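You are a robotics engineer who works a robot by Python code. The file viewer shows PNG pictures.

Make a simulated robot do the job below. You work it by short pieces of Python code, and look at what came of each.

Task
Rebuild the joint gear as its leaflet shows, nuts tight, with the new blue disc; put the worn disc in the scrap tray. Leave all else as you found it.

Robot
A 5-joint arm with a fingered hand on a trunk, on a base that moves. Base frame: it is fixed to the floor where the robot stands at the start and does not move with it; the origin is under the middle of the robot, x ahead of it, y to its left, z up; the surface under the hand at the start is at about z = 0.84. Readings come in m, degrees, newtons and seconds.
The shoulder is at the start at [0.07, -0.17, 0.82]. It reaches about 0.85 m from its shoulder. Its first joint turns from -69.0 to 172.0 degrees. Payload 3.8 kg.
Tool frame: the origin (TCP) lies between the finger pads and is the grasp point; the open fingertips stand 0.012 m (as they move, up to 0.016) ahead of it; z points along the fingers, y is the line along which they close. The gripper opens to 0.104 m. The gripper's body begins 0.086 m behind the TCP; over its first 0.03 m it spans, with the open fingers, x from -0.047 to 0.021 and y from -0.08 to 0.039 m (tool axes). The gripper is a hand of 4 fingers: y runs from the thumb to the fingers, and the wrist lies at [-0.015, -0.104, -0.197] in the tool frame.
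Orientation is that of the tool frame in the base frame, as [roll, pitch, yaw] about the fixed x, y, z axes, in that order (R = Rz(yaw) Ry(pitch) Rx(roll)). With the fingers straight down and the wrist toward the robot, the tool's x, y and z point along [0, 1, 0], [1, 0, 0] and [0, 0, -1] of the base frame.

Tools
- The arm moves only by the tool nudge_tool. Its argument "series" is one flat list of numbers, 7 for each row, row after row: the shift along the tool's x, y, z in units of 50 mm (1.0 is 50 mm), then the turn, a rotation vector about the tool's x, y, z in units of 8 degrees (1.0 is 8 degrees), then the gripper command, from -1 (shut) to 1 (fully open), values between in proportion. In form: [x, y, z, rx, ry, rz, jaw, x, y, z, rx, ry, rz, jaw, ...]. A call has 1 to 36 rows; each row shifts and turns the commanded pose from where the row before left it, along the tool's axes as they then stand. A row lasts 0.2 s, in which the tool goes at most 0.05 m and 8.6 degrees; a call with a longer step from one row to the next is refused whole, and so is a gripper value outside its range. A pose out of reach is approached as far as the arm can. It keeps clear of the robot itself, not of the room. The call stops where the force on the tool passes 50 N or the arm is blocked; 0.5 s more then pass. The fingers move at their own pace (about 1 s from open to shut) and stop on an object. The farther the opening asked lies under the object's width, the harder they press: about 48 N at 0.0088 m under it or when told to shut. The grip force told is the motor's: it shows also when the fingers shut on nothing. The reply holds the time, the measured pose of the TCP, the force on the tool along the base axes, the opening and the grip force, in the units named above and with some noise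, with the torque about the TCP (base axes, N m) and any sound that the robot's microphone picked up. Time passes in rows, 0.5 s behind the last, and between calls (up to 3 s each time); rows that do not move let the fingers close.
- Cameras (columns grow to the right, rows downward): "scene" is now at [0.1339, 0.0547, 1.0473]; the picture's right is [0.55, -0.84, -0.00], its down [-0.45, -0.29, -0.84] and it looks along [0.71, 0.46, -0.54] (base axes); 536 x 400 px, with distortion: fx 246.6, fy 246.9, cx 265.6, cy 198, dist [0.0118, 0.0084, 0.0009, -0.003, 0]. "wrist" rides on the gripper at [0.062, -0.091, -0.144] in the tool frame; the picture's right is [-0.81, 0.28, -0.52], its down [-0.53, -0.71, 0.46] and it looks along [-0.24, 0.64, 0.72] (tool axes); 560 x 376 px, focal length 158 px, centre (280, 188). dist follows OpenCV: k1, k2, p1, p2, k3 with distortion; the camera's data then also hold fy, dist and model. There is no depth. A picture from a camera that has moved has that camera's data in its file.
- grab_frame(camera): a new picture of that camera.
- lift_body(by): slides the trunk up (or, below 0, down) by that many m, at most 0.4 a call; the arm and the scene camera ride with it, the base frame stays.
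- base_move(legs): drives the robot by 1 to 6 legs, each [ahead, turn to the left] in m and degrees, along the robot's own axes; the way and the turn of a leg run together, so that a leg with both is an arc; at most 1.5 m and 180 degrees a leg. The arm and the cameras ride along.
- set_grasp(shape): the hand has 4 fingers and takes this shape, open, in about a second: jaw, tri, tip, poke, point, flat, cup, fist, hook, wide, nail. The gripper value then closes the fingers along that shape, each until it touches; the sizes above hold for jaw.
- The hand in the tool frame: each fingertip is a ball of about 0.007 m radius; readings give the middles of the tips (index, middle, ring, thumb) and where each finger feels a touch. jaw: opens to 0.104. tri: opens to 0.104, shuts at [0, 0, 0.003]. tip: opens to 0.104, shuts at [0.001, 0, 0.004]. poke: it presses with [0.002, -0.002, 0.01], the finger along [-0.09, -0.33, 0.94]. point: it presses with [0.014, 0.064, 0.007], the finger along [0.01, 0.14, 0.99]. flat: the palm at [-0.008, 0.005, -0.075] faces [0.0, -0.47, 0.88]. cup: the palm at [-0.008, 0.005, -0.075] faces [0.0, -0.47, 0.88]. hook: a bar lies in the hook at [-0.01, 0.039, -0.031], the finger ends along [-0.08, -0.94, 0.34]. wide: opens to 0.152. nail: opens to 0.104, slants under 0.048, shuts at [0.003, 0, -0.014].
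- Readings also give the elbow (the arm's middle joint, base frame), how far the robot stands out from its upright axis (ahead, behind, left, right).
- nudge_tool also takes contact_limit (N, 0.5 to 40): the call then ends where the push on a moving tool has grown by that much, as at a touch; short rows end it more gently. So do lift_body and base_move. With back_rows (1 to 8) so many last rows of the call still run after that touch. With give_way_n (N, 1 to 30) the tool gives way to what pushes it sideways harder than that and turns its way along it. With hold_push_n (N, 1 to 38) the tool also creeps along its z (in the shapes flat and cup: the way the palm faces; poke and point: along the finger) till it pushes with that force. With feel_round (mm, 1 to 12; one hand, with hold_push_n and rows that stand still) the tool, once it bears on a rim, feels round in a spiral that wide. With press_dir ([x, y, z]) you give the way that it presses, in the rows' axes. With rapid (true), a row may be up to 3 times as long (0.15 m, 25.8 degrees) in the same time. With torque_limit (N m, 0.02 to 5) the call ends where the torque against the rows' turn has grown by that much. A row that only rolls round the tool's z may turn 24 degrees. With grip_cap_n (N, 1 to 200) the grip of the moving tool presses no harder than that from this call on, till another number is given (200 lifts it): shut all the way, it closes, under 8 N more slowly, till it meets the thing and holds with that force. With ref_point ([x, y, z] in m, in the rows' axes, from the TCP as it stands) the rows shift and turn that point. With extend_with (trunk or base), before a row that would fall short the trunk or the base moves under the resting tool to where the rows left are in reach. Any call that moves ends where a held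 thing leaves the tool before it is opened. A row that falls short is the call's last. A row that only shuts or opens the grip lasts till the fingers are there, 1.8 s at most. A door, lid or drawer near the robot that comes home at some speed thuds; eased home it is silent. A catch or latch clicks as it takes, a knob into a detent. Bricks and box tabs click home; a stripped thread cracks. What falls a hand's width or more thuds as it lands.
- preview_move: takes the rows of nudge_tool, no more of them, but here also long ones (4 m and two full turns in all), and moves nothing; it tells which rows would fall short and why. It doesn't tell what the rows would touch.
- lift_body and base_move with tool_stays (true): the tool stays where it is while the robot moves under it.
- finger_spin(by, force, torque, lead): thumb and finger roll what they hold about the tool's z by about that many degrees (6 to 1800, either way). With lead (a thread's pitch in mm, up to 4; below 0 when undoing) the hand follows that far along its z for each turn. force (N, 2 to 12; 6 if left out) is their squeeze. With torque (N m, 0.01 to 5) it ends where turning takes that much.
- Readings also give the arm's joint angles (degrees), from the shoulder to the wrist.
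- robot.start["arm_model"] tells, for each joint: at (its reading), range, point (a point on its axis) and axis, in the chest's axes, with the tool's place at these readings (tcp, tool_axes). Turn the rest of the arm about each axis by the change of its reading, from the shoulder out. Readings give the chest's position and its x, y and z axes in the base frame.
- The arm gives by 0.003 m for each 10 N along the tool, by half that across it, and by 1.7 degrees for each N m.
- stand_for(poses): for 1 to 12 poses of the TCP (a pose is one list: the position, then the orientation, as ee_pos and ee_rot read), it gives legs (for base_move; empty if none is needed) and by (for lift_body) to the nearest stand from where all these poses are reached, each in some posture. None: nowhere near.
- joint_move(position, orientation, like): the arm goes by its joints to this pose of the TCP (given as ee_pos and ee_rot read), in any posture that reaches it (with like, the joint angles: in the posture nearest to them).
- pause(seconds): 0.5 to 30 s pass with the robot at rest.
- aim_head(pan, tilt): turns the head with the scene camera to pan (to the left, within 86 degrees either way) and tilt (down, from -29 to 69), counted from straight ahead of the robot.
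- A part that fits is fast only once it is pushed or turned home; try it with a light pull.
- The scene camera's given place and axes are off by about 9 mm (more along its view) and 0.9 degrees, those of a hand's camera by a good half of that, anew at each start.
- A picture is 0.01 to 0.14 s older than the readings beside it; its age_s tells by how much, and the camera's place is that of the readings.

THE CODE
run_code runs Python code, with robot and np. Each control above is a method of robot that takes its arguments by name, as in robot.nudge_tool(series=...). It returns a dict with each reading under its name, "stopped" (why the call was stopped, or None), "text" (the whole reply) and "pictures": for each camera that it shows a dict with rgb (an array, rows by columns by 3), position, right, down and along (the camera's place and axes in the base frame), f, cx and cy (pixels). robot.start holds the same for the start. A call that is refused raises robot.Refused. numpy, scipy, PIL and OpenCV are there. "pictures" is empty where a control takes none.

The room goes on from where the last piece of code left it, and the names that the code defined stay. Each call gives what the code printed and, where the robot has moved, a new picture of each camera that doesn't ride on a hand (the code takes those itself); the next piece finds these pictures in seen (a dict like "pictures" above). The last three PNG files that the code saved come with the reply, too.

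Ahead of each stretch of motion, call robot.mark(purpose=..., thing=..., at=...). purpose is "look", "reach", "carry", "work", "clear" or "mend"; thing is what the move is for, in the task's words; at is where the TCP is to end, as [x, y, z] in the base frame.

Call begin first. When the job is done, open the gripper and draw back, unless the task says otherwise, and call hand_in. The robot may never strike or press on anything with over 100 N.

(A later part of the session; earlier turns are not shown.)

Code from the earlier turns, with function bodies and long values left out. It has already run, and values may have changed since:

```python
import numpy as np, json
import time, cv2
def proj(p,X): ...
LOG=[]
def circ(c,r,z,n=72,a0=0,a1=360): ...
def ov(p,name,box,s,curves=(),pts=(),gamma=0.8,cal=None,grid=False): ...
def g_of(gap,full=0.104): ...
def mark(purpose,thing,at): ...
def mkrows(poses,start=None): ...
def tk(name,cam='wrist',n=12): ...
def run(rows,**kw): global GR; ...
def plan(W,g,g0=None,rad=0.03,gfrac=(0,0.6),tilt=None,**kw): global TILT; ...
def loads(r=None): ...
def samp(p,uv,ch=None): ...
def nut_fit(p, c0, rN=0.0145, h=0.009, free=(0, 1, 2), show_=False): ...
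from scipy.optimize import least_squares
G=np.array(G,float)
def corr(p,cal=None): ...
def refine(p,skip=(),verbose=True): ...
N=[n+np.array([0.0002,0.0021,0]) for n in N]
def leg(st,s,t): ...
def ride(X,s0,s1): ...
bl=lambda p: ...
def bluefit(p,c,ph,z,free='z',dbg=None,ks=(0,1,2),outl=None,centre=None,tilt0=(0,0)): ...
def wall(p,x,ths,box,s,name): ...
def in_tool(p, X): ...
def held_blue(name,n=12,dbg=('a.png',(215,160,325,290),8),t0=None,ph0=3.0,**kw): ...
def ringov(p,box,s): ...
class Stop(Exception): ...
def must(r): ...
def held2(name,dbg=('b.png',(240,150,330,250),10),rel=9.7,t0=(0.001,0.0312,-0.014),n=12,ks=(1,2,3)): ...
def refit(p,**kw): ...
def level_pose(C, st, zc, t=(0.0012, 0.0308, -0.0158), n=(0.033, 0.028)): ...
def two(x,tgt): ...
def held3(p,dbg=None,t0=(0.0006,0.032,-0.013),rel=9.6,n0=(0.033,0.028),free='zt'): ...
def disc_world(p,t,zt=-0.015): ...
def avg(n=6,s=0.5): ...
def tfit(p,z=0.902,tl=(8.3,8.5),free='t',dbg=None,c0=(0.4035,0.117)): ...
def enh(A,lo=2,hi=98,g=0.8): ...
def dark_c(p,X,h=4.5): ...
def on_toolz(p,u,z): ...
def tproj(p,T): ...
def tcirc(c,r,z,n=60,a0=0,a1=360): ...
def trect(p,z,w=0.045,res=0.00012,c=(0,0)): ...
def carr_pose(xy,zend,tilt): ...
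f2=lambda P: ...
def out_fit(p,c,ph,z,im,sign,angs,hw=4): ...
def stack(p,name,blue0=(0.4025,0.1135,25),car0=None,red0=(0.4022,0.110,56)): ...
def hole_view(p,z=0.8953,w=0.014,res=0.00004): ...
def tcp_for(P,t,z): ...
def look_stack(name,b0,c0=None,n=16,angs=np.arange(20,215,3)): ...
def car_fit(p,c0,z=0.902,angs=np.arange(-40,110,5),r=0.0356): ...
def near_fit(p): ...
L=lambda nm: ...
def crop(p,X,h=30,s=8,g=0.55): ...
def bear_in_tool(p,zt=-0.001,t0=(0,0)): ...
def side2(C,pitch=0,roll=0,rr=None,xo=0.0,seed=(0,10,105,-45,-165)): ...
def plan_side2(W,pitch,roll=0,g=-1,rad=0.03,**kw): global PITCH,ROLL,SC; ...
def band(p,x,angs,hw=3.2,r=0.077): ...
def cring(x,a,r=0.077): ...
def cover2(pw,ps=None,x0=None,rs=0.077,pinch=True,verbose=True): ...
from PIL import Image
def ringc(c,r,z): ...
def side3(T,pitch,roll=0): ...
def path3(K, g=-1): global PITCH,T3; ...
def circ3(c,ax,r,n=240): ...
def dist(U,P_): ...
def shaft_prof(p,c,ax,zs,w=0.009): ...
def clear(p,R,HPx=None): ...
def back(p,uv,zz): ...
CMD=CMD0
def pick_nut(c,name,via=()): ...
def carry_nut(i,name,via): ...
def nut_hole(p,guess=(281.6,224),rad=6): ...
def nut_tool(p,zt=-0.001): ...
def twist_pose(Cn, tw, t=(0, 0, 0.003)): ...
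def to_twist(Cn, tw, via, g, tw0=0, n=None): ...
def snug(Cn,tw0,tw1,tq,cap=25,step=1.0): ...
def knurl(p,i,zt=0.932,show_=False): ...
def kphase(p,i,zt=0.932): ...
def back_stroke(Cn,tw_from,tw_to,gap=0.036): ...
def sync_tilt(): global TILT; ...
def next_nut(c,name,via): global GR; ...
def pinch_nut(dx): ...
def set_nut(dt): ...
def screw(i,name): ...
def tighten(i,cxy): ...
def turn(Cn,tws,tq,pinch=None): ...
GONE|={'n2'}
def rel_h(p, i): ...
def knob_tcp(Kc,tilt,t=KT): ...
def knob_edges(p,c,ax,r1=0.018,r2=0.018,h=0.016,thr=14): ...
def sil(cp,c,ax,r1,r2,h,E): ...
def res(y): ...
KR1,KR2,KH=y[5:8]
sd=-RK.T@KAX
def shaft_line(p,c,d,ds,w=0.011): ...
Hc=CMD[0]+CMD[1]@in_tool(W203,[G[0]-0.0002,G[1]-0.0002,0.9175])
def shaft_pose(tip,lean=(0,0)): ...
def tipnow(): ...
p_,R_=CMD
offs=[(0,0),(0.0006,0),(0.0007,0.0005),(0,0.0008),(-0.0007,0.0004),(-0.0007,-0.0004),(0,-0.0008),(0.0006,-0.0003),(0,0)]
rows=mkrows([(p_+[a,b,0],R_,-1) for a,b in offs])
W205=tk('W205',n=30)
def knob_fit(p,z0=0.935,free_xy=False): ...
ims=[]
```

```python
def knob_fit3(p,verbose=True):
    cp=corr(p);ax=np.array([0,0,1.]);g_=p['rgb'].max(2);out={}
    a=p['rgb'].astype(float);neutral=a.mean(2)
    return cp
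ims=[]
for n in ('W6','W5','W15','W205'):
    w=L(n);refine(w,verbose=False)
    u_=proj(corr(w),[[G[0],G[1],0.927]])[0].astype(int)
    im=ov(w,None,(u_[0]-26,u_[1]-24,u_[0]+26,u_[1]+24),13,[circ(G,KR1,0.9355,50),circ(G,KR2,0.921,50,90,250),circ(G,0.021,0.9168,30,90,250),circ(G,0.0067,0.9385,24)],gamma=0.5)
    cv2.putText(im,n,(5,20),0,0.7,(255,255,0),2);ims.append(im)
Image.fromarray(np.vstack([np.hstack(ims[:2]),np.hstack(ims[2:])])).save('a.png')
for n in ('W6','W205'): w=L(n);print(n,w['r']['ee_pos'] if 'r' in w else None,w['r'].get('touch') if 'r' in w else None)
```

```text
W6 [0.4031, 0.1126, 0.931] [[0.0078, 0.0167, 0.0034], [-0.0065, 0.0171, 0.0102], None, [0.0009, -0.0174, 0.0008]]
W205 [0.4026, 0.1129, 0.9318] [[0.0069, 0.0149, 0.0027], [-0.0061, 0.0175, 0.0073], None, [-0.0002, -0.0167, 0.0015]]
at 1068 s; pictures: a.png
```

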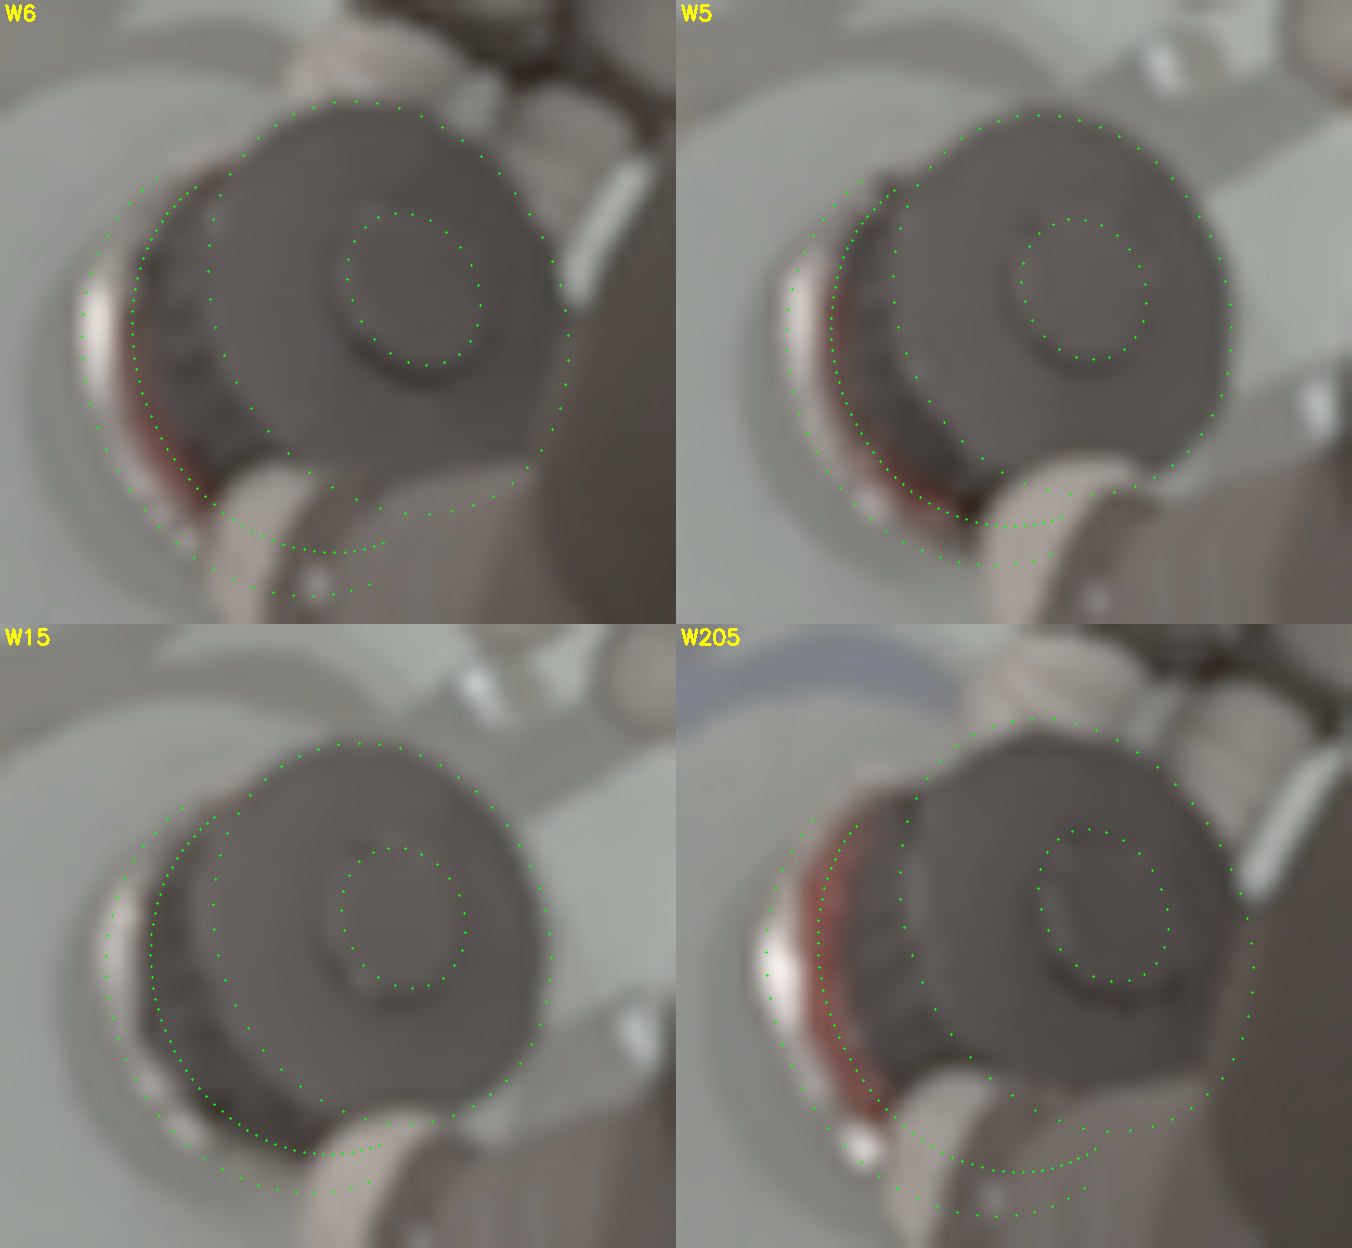

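```python
sync_tilt();p_=CMD[0];XE=np.array([0.355,-0.01,1.01])
mark('clear','knob with its shaft',XE)
GR=g_of(0.048)
rows=[0,0,0,0,0,0,GR]+plan([p_+[0,0,0.055],XE],1.0,tilt=(-4,0),vmax=0.026,v0=0.008,v1=0.008,rad=0.03,gfrac=(0.4,1))
pv_=robot.preview_move(series=rows)['text'];assert 'every row is in reach' in pv_,pv_
r=must(run(rows))
W206=tk('W206',n=40);refine(W206);S206=tk('S206','scene',40);refine(S206)
u_=proj(corr(W206),[[G[0],G[1],0.9]])[0].astype(int);print(u_)
ov(W206,'a.png',(max(0,u_[0]-70),max(0,u_[1]-70),u_[0]+70,u_[1]+70),8,[circ(G,KR1,0.9355,40)]+[circ(n,0.0139,0.9316,24) for n in N],gamma=0.6)
ov(S206,'b.png',(180,140,400,290),6,gamma=0.8);
```

```text
t 1071.5 pos [0.3546, -0.0107, 1.01] rot [176.0, 0.3, 81.1] F [-0.2, 0.2, -0.4] M [0.0, -0.01, 0.0] gap 0.1036 grip 0.2 stopped: None
    joint angles: [21.0, 27.1, 0.0, 116.2, 0.0, -106.0, 40.1]
    joints allow a turn about the tool's z of: [0.0, 0.0]
    chest position: [-0.2722, -0.0115, 1.2936]
    meas [ 0.3551 -0.0099  1.0101] [176.     0.19  81.11] | cmd [ 0.355 -0.01   1.01 ] [176.01   0.32  81.12] kept 
    tips [[0.0089, 0.0581, 0.003], [-0.0085, 0.0588, 0.0046], [-0.025, -0.0066, -0.0551], [0.0003, -0.0586, 0.0019]]
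   refine 12 7 [-0.47 -0.42  0.21  1.18 -0.79 -0.54] rms 0.43
   refine 17 3 [-0.07 -0.13  0.07  0.47 -0.09  0.23] rms 0.47
[176 191]
at 1072 s; pictures: scene, a.png, b.png
```

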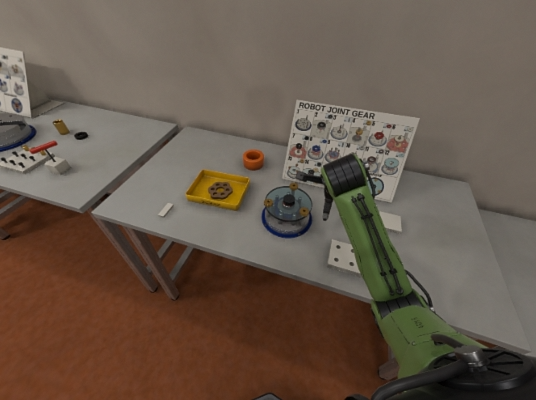

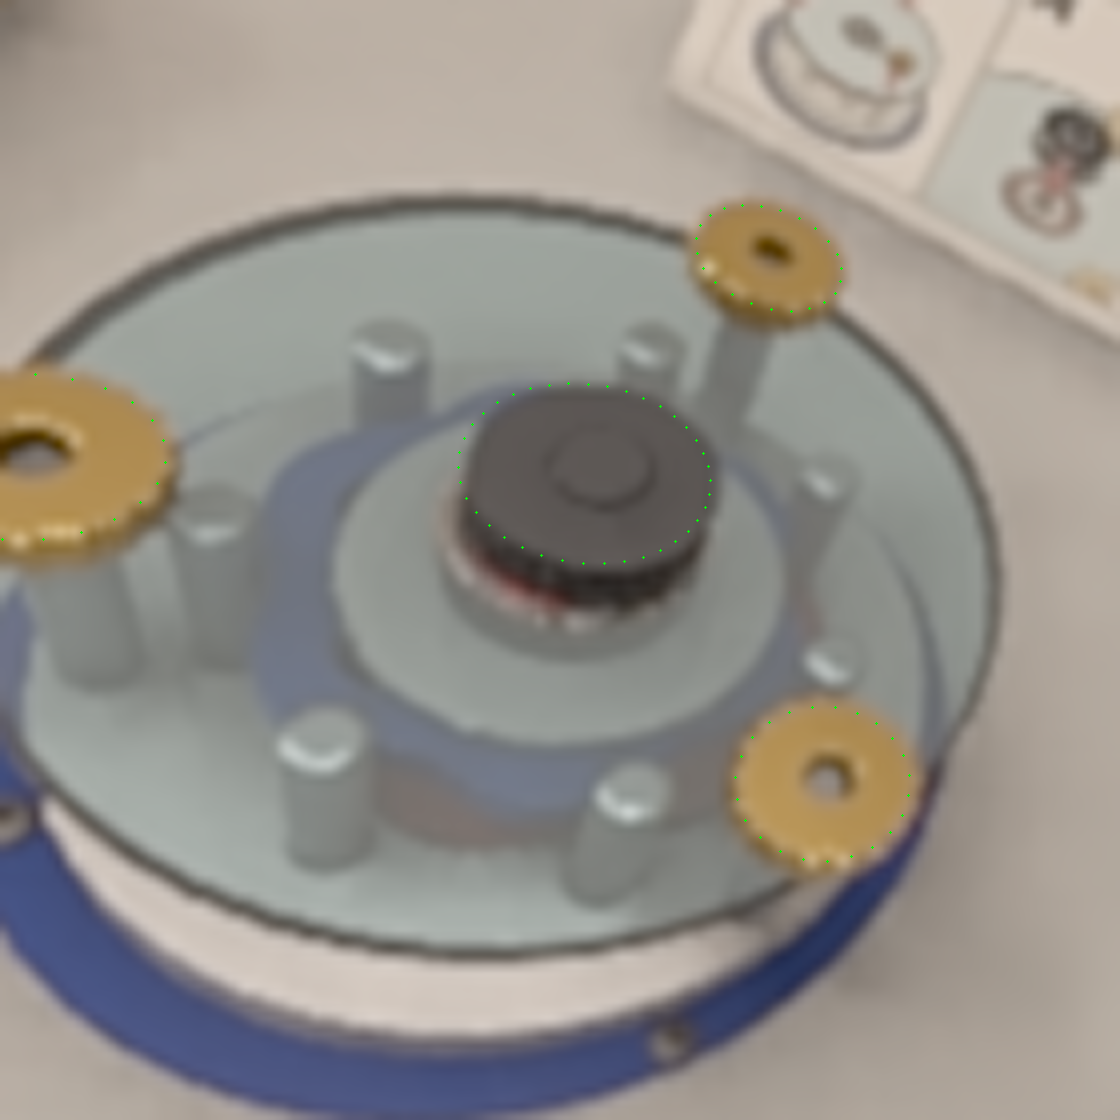

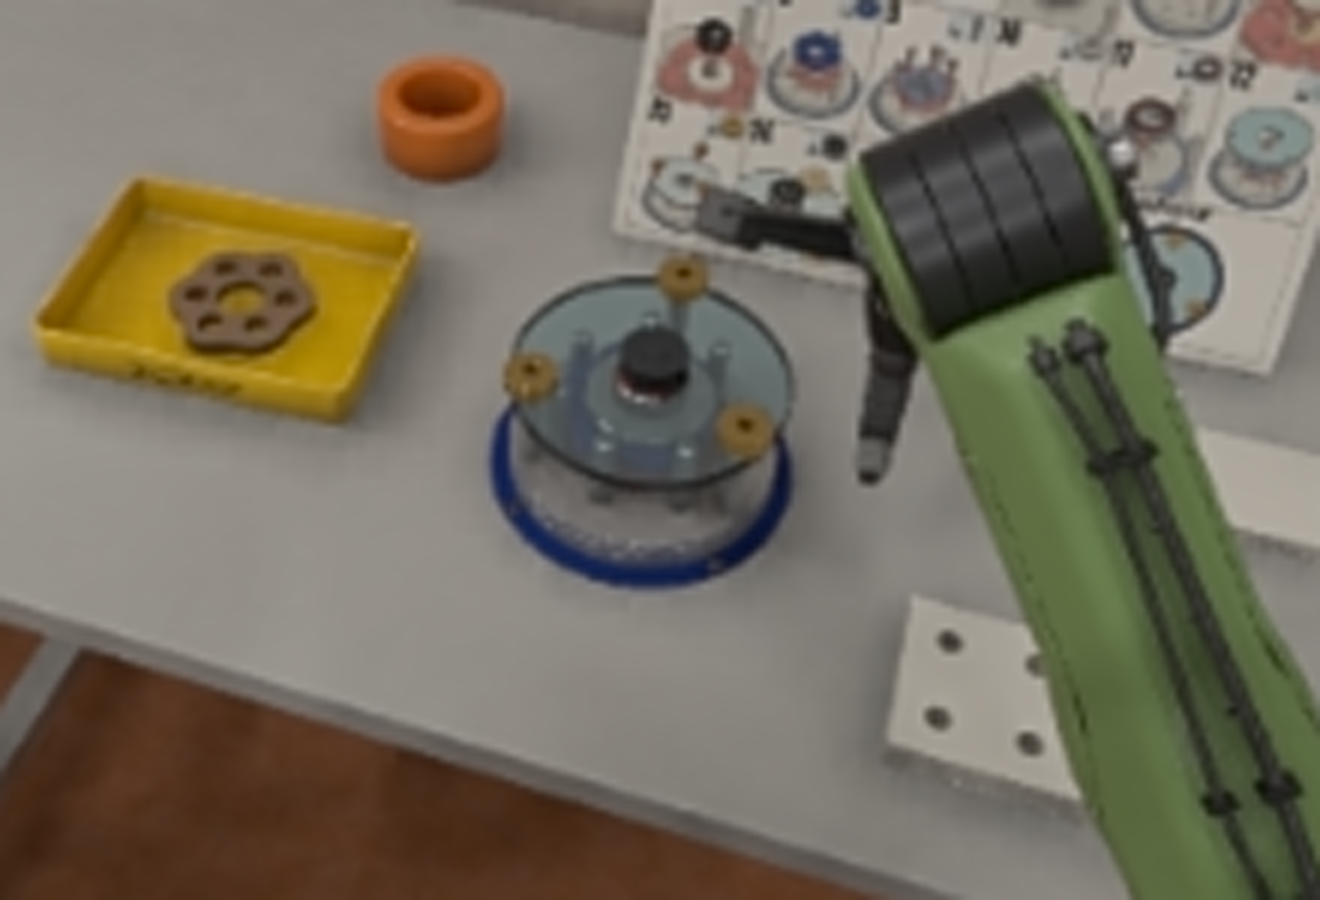

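```python
def knob3(names):
    Ws=[L(n) for n in names]
    for w in Ws: refine(w,verbose=False)
    ax=np.array([0,0,1.]);c=np.array([G[0],G[1],0.9355])
    for it in range(2):
        Es=[]
        for w in Ws:
            cp=corr(w);U=proj(cp,circ3(c,ax,KR1,72));ctr=U.mean(0);lowc=proj(cp,[c-ax*KH])[0];g_=w['rgb'].max(2);E_=[]
            for u_ in U:
                n_=(u_-ctr)/np.linalg.norm(u_-ctr)
                if n_@(lowc-ctr)>-0.2: continue
                s_=np.linspace(-3,3,61);v_=samp(w,u_+s_[:,None]*n_,g_);a_,b_=v_[:8].mean(),v_[-8:].mean()
                if b_-a_>35: mid=(a_+b_)/2;j=np.where(v_>mid)[0][0];E_.append(u_+n_*(s_[j-1]+0.1*(mid-v_[j-1])/(v_[j]-v_[j-1])))
            Es.append(np.array(E_))
        rs=lambda y:np.concatenate([dist(proj(corr(w),circ3(y,ax,KR1)),E_) for w,E_ in zip(Ws,Es)])
        f=least_squares(rs,c,x_scale=0.001,jac=lambda y:np.array([(rs(y+d)-rs(y-d))/4e-4 for d in np.eye(3)*2e-4]).T,loss='soft_l1',f_scale=0.3);c=f.x
    return np.round(c-[G[0],G[1],0],4),[len(e) for e in Es],round(float(np.std(f.fun)),2)
print('start',knob3(['W4','W5','S4']));print('now  ',knob3(['W206','S206']))
for i in range(3): print('nut',i,np.round(nut_fit(W206,N[i],rN=0.0143,free=(2,))[0][2],4))
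def top(p):
    c=corr(p);xs=np.arange(0.80,0.17,-0.001);ys=np.arange(0.62,-0.42,-0.001);A_,B_=np.meshgrid(ys,xs)
    uv=proj(c,np.c_[B_.ravel(),A_.ravel(),np.full(A_.size,0.85)]).reshape(*A_.shape,2).astype(np.float32)
    return np.clip(cv2.remap(p['rgb'].astype(np.float32),uv[...,0],uv[...,1],cv2.INTER_CUBIC),0,255).astype(np.uint8)
Image.fromarray(np.vstack([top(L('S3')),top(S206)])).save('a.png')
```

```text
start (array([ 0.0013, -0.    ,  0.9352]), [17, 27, 32], 0.21)
now   (array([ 0.0008, -0.0011,  0.9362]), [17, 31], 0.25)
nut 0 0.933
nut 1 0.9324
nut 2 0.9343
at 1072 s; pictures: a.png
```

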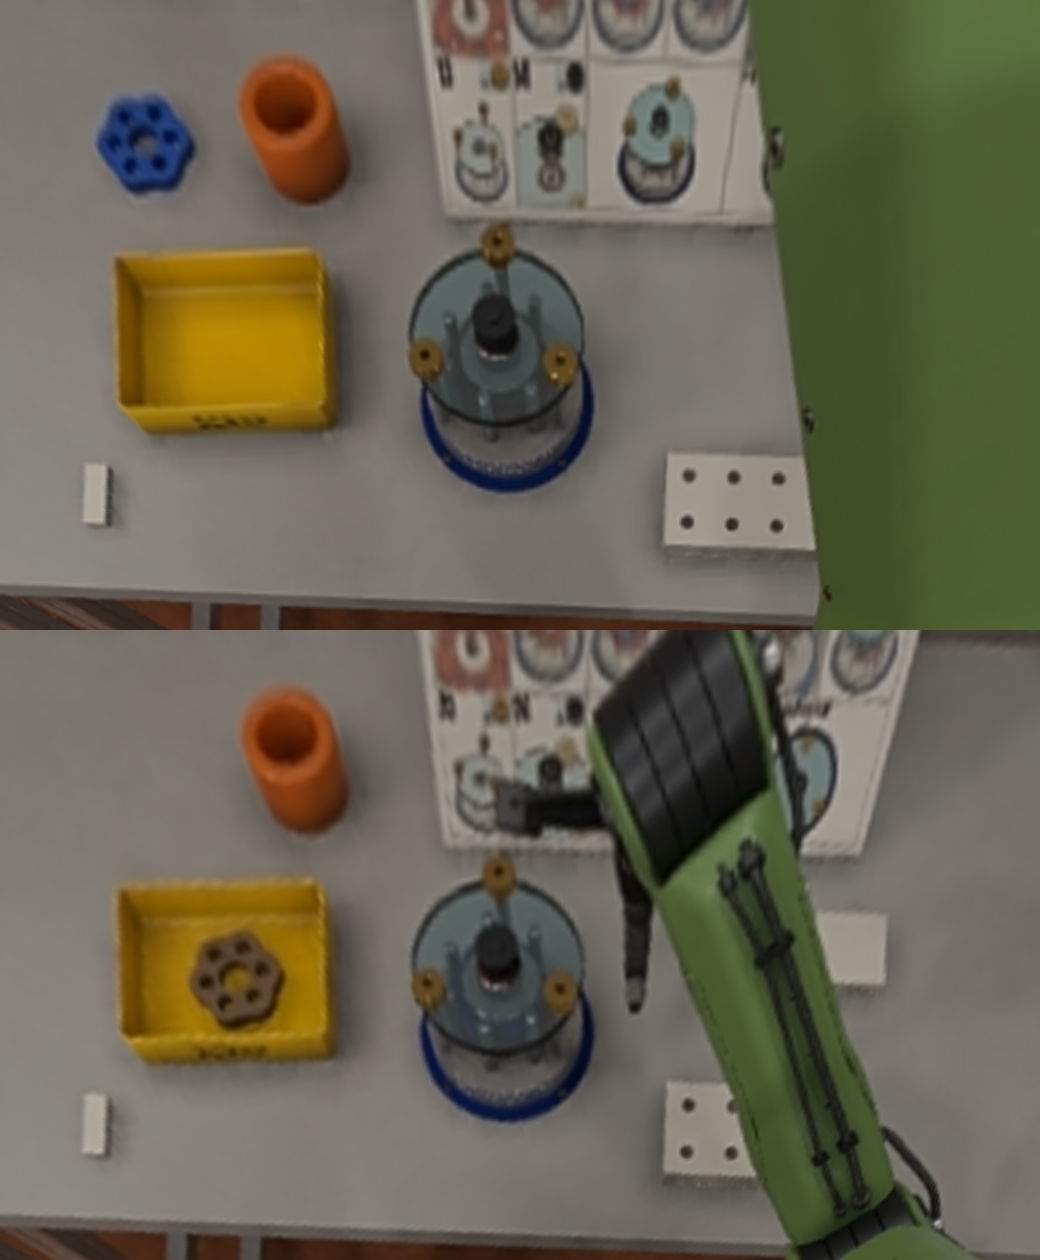

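```python
mark('work','knob (press home on the shaft)',[G[0],G[1],0.948])
XP=np.array([G[0]-0.0005,G[1]-0.0008,0.9535])
rows=plan([[0.398,0.10,1.0],XP+[0,0,0.02],XP],g_of(0.004),tilt=(0,0),vmax=0.026,v0=0.01,v1=0.004,rad=0.025,gfrac=(0,0.65))
pv_=robot.preview_move(series=rows)['text'];assert 'every row is in reach' in pv_,pv_
r=must(run(rows,grip_cap_n=20))
r=run([0,0,0,0,0,0,GR]*10,hold_push_n=22);print(r['text'])
print('first press, for comparison:',LOG[30]['ee_pos'],LOG[30]['mean force'],LOG[30]['touch'])
```

```text
t 1073.6 pos [0.4013, 0.1127, 0.9538] rot [-179.8, 0.0, 102.9] F [-0.2, 0.4, -0.5] M [0.03, -0.01, 0.01] gap 0.0132 grip 0.0 stopped: None
    joint angles: [31.6, 12.5, 0.0, 90.0, 0.0, -86.8, 18.0]
    joints allow a turn about the tool's z of: [0.0, 0.0]
    chest position: [-0.2722, -0.0113, 1.2936]
    meas [0.4014 0.1131 0.9533] [-179.82   -0.03  102.84] | cmd [0.4019 0.1134 0.9535] [180.     0.   102.86] kept 
    tips [[0.0097, 0.0101, 0.0032], [-0.0088, 0.0106, 0.0044], [-0.025, -0.0066, -0.0551], [-0.0004, -0.0188, 0.003]]
t 1076.3 pos [0.4014, 0.1144, 0.9476] rot [178.8, -0.6, 102.9] F [-2.4, 0.1, 19.3] M [0.03, 0.04, 0.03] gap 0.005 grip 5.8 stopped: None
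    mean force: [-0.47, -0.6, 15.99]
    touch: [[0.0058, 0.0054, 0.0103], [-0.0059, -0.0004, 0.005], -, [-0.0012, -0.005, 0.007]]
    joint angles: [30.8, 12.5, 0.0, 89.1, 0.0, -83.9, 18.3]
    joints allow a turn about the tool's z of: [0.0, 0.0]
    chest position: [-0.2742, -0.0127, 1.2942]
    meas [0.4026 0.1147 0.9476] [178.86  -0.52 102.94] | cmd [0.4018 0.1129 0.932 ] [-179.99    0.06  102.83] read 
    tips [[0.0081, 0.0061, 0.003], [-0.0089, 0.0038, 0.0001], [-0.025, -0.0063, -0.0628], [0.0005, -0.0047, 0.0009]]
clock: 1076.3
ee_pos: [0.4014, 0.1144, 0.9476]
ee_rot: [178.8, -0.6, 102.9]
wrist_force: [-2.4, 0.1, 19.3]
mean force: [-0.47, -0.6, 15.99]
moment: [0.03, 0.04, 0.03]
finger_gap: 0.005
grasp_force: 5.8
shape: tri
fingertips: [[0.0081, 0.0061, 0.003], [-0.0089, 0.0038, 0.0001], [-0.025, -0.0063, -0.0628], [0.0005, -0.0047, 0.0009]]
touch: [[0.0058, 0.0054, 0.0103], [-0.0059, -0.0004, 0.005], -, [-0.0012, -0.005, 0.007]]
joint angles: [30.8, 12.5, 0.0, 89.1, 0.0, -83.9, 18.3]
elbow: [0.0848, -0.066, 1.0209]
joints allow a turn about the tool's z of: [0.0, 0.0]
trunk travel left (down, up): [-0.746, 0.194]
robot x, y, heading: [-0.2715, -0.0115, 34.3]
stands out: [0.673, 0.272, 0.309, 0.326]
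chest position: [-0.2742, -0.0127, 1.2942]
chest axes: [[0.8287, 0.5597, 0.0029], [-0.5597, 0.8287, -0.0011], [-0.0031, -0.0007, 1.0]]
head pan, tilt: [-18.0, 45.1]
first press, for comparison: [0.4018, 0.1144, 0.9477] [-0.53, -1.53, 20.97] [[0.005, 0.0063, 0.009], [-0.0058, 0.0032, 0.0098], None, [-0.0001, -0.0063, 0.0085]]
at 1076 s; pictures: scene
```

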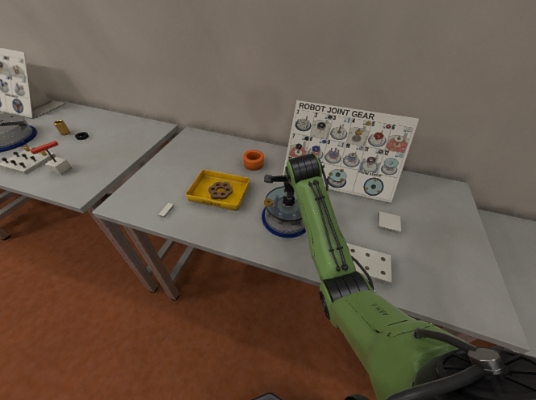

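```python
XE=np.array([0.355,-0.01,1.01]);mark('clear','knob',XE)
TILT=[0,0];p_=CMD[0]
GR=g_of(0.012)
rows=plan([p_+[0,0,0.06],XE],1.0,tilt=(-4,0),vmax=0.026,v0=0.012,v1=0.008,rad=0.025,gfrac=(0.15,1))
pv_=robot.preview_move(series=rows)['text'];assert 'every row is in reach' in pv_,pv_
r=run(rows)
W207=tk('W207',n=40);refine(W207);S207=tk('S207','scene',40);refine(S207)
print(knob3(['W207','S207']))
u_=proj(corr(W207),[[G[0],G[1],0.9]])[0].astype(int)
ov(W207,'a.png',(max(0,u_[0]-100),max(0,u_[1]-70),u_[0]+80,u_[1]+90),7,gamma=0.65)
ov(S207,'b.png',(150,90,440,300),4.5,gamma=0.85);
```

```text
t 1078.6 pos [0.3559, -0.0082, 1.0093] rot [175.9, 0.1, 81.5] F [-0.8, -0.6, 0.2] M [0.01, -0.01, -0.02] gap 0.0944 grip 0.1 stopped: None
    joint angles: [20.9, 27.0, 0.0, 116.2, 0.0, -105.7, 39.8]
    joints allow a turn about the tool's z of: [0.0, 0.0]
    chest position: [-0.2713, -0.0128, 1.2937]
    meas [ 0.3555 -0.0091  1.0095] [175.86   0.19  81.51] | cmd [ 0.355 -0.01   1.01 ] [176.01   0.32  81.43] kept 
    tips [[0.0095, 0.058, 0.0027], [-0.0096, 0.0592, 0.0027], [-0.0256, -0.0076, -0.0568], [0.0004, -0.0597, 0.002]]
   refine 13 6 [ 0.    0.25  0.43 -0.18  0.06 -0.  ] rms 0.36
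   refine 17 3 [-0.06 -0.13  0.08  0.48 -0.    0.19] rms 0.45
(array([ 0.0007, -0.0001,  0.9374]), [21, 30], 0.41)
at 1089 s; pictures: scene, a.png, b.png
```

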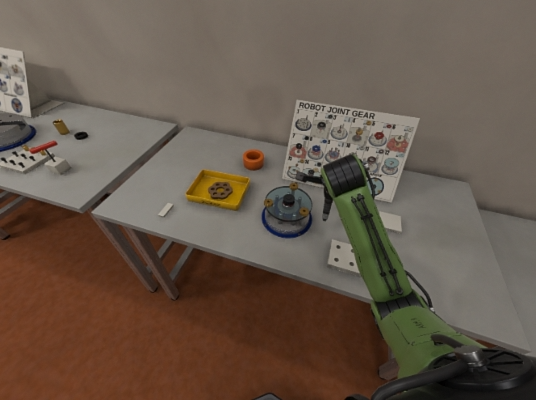

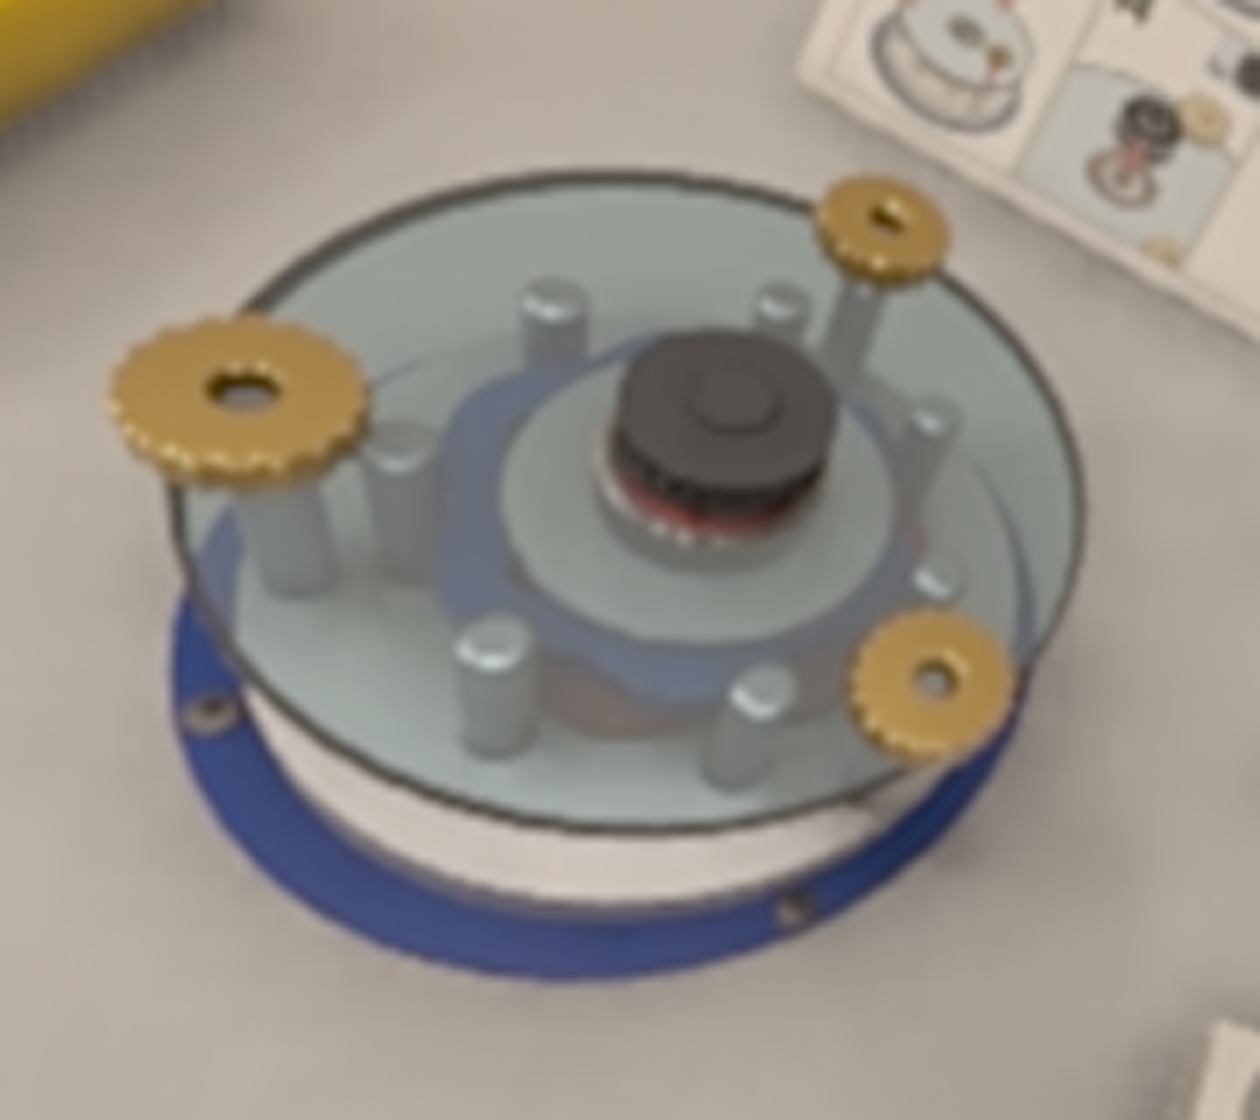

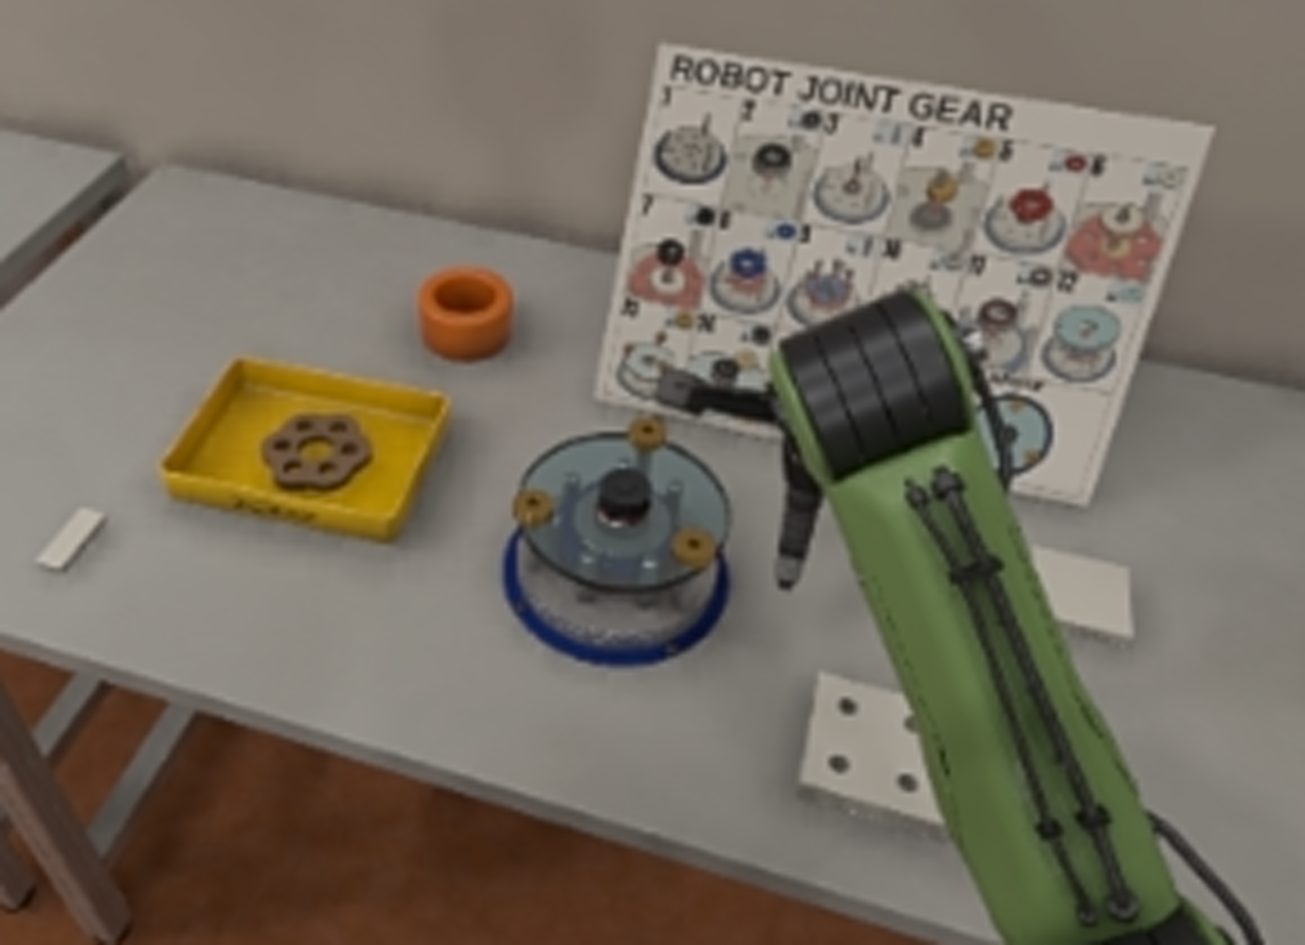

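```python
def knob_xy(n,z=0.9357):
    w=L(n);refine(w,verbose=False);cp=corr(w);ax=np.array([0,0,1.]);c=np.array([G[0],G[1],z])
    for it in range(2):
        U=proj(cp,circ3(c,ax,KR1,72));ctr=U.mean(0);lowc=proj(cp,[c-ax*KH])[0];g_=w['rgb'].max(2);E_=[]
        for u_ in U:
            n_=(u_-ctr)/np.linalg.norm(u_-ctr)
            if n_@(lowc-ctr)>0.3: continue
            s_=np.linspace(-3,3,61);v_=samp(w,u_+s_[:,None]*n_,g_);a_,b_=v_[:8].mean(),v_[-8:].mean()
            if b_-a_>35: mid=(a_+b_)/2;j=np.where(v_>mid)[0][0];E_.append(u_+n_*(s_[j-1]+0.1*(mid-v_[j-1])/(v_[j]-v_[j-1])))
        rs=lambda y:dist(proj(cp,circ3(np.r_[y,z],ax,KR1)),E_)
        f=least_squares(rs,c[:2],x_scale=0.001,jac=lambda y:np.array([(rs(y+d)-rs(y-d))/4e-4 for d in np.eye(2)*2e-4]).T,loss='soft_l1',f_scale=0.3);c[:2]=f.x
    return np.round((c[:2]-G)*1000,1)
for n in ('W4','W5','W15','W16','S4','W206','S206','W207','S207'):
    try: print(n,knob_xy(n))
    except Exception as e: print(n,'-')
print([l for r_ in LOG[-70:] for l in r_['text'].split('\n') if 'sound' in l.lower() or 'crack' in l.lower() or 'thud' in l.lower()])
```

```text
W4 [1.3 0.1]
W5 [0.9 0. ]
W15 [0.2 0.3]
W16 [-2.7  2. ]
S4 [ 0.8 -0.1]
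W206 [ 1.2 -0.9]
S206 [ 0.9 -1.3]
W207 [2.2 0.5]
S207 [ 1.9 -0.3]
[]
at 1089 s; pictures: none, as the robot has not moved
```

Request:
hand_in()

```text
Handed in.
```

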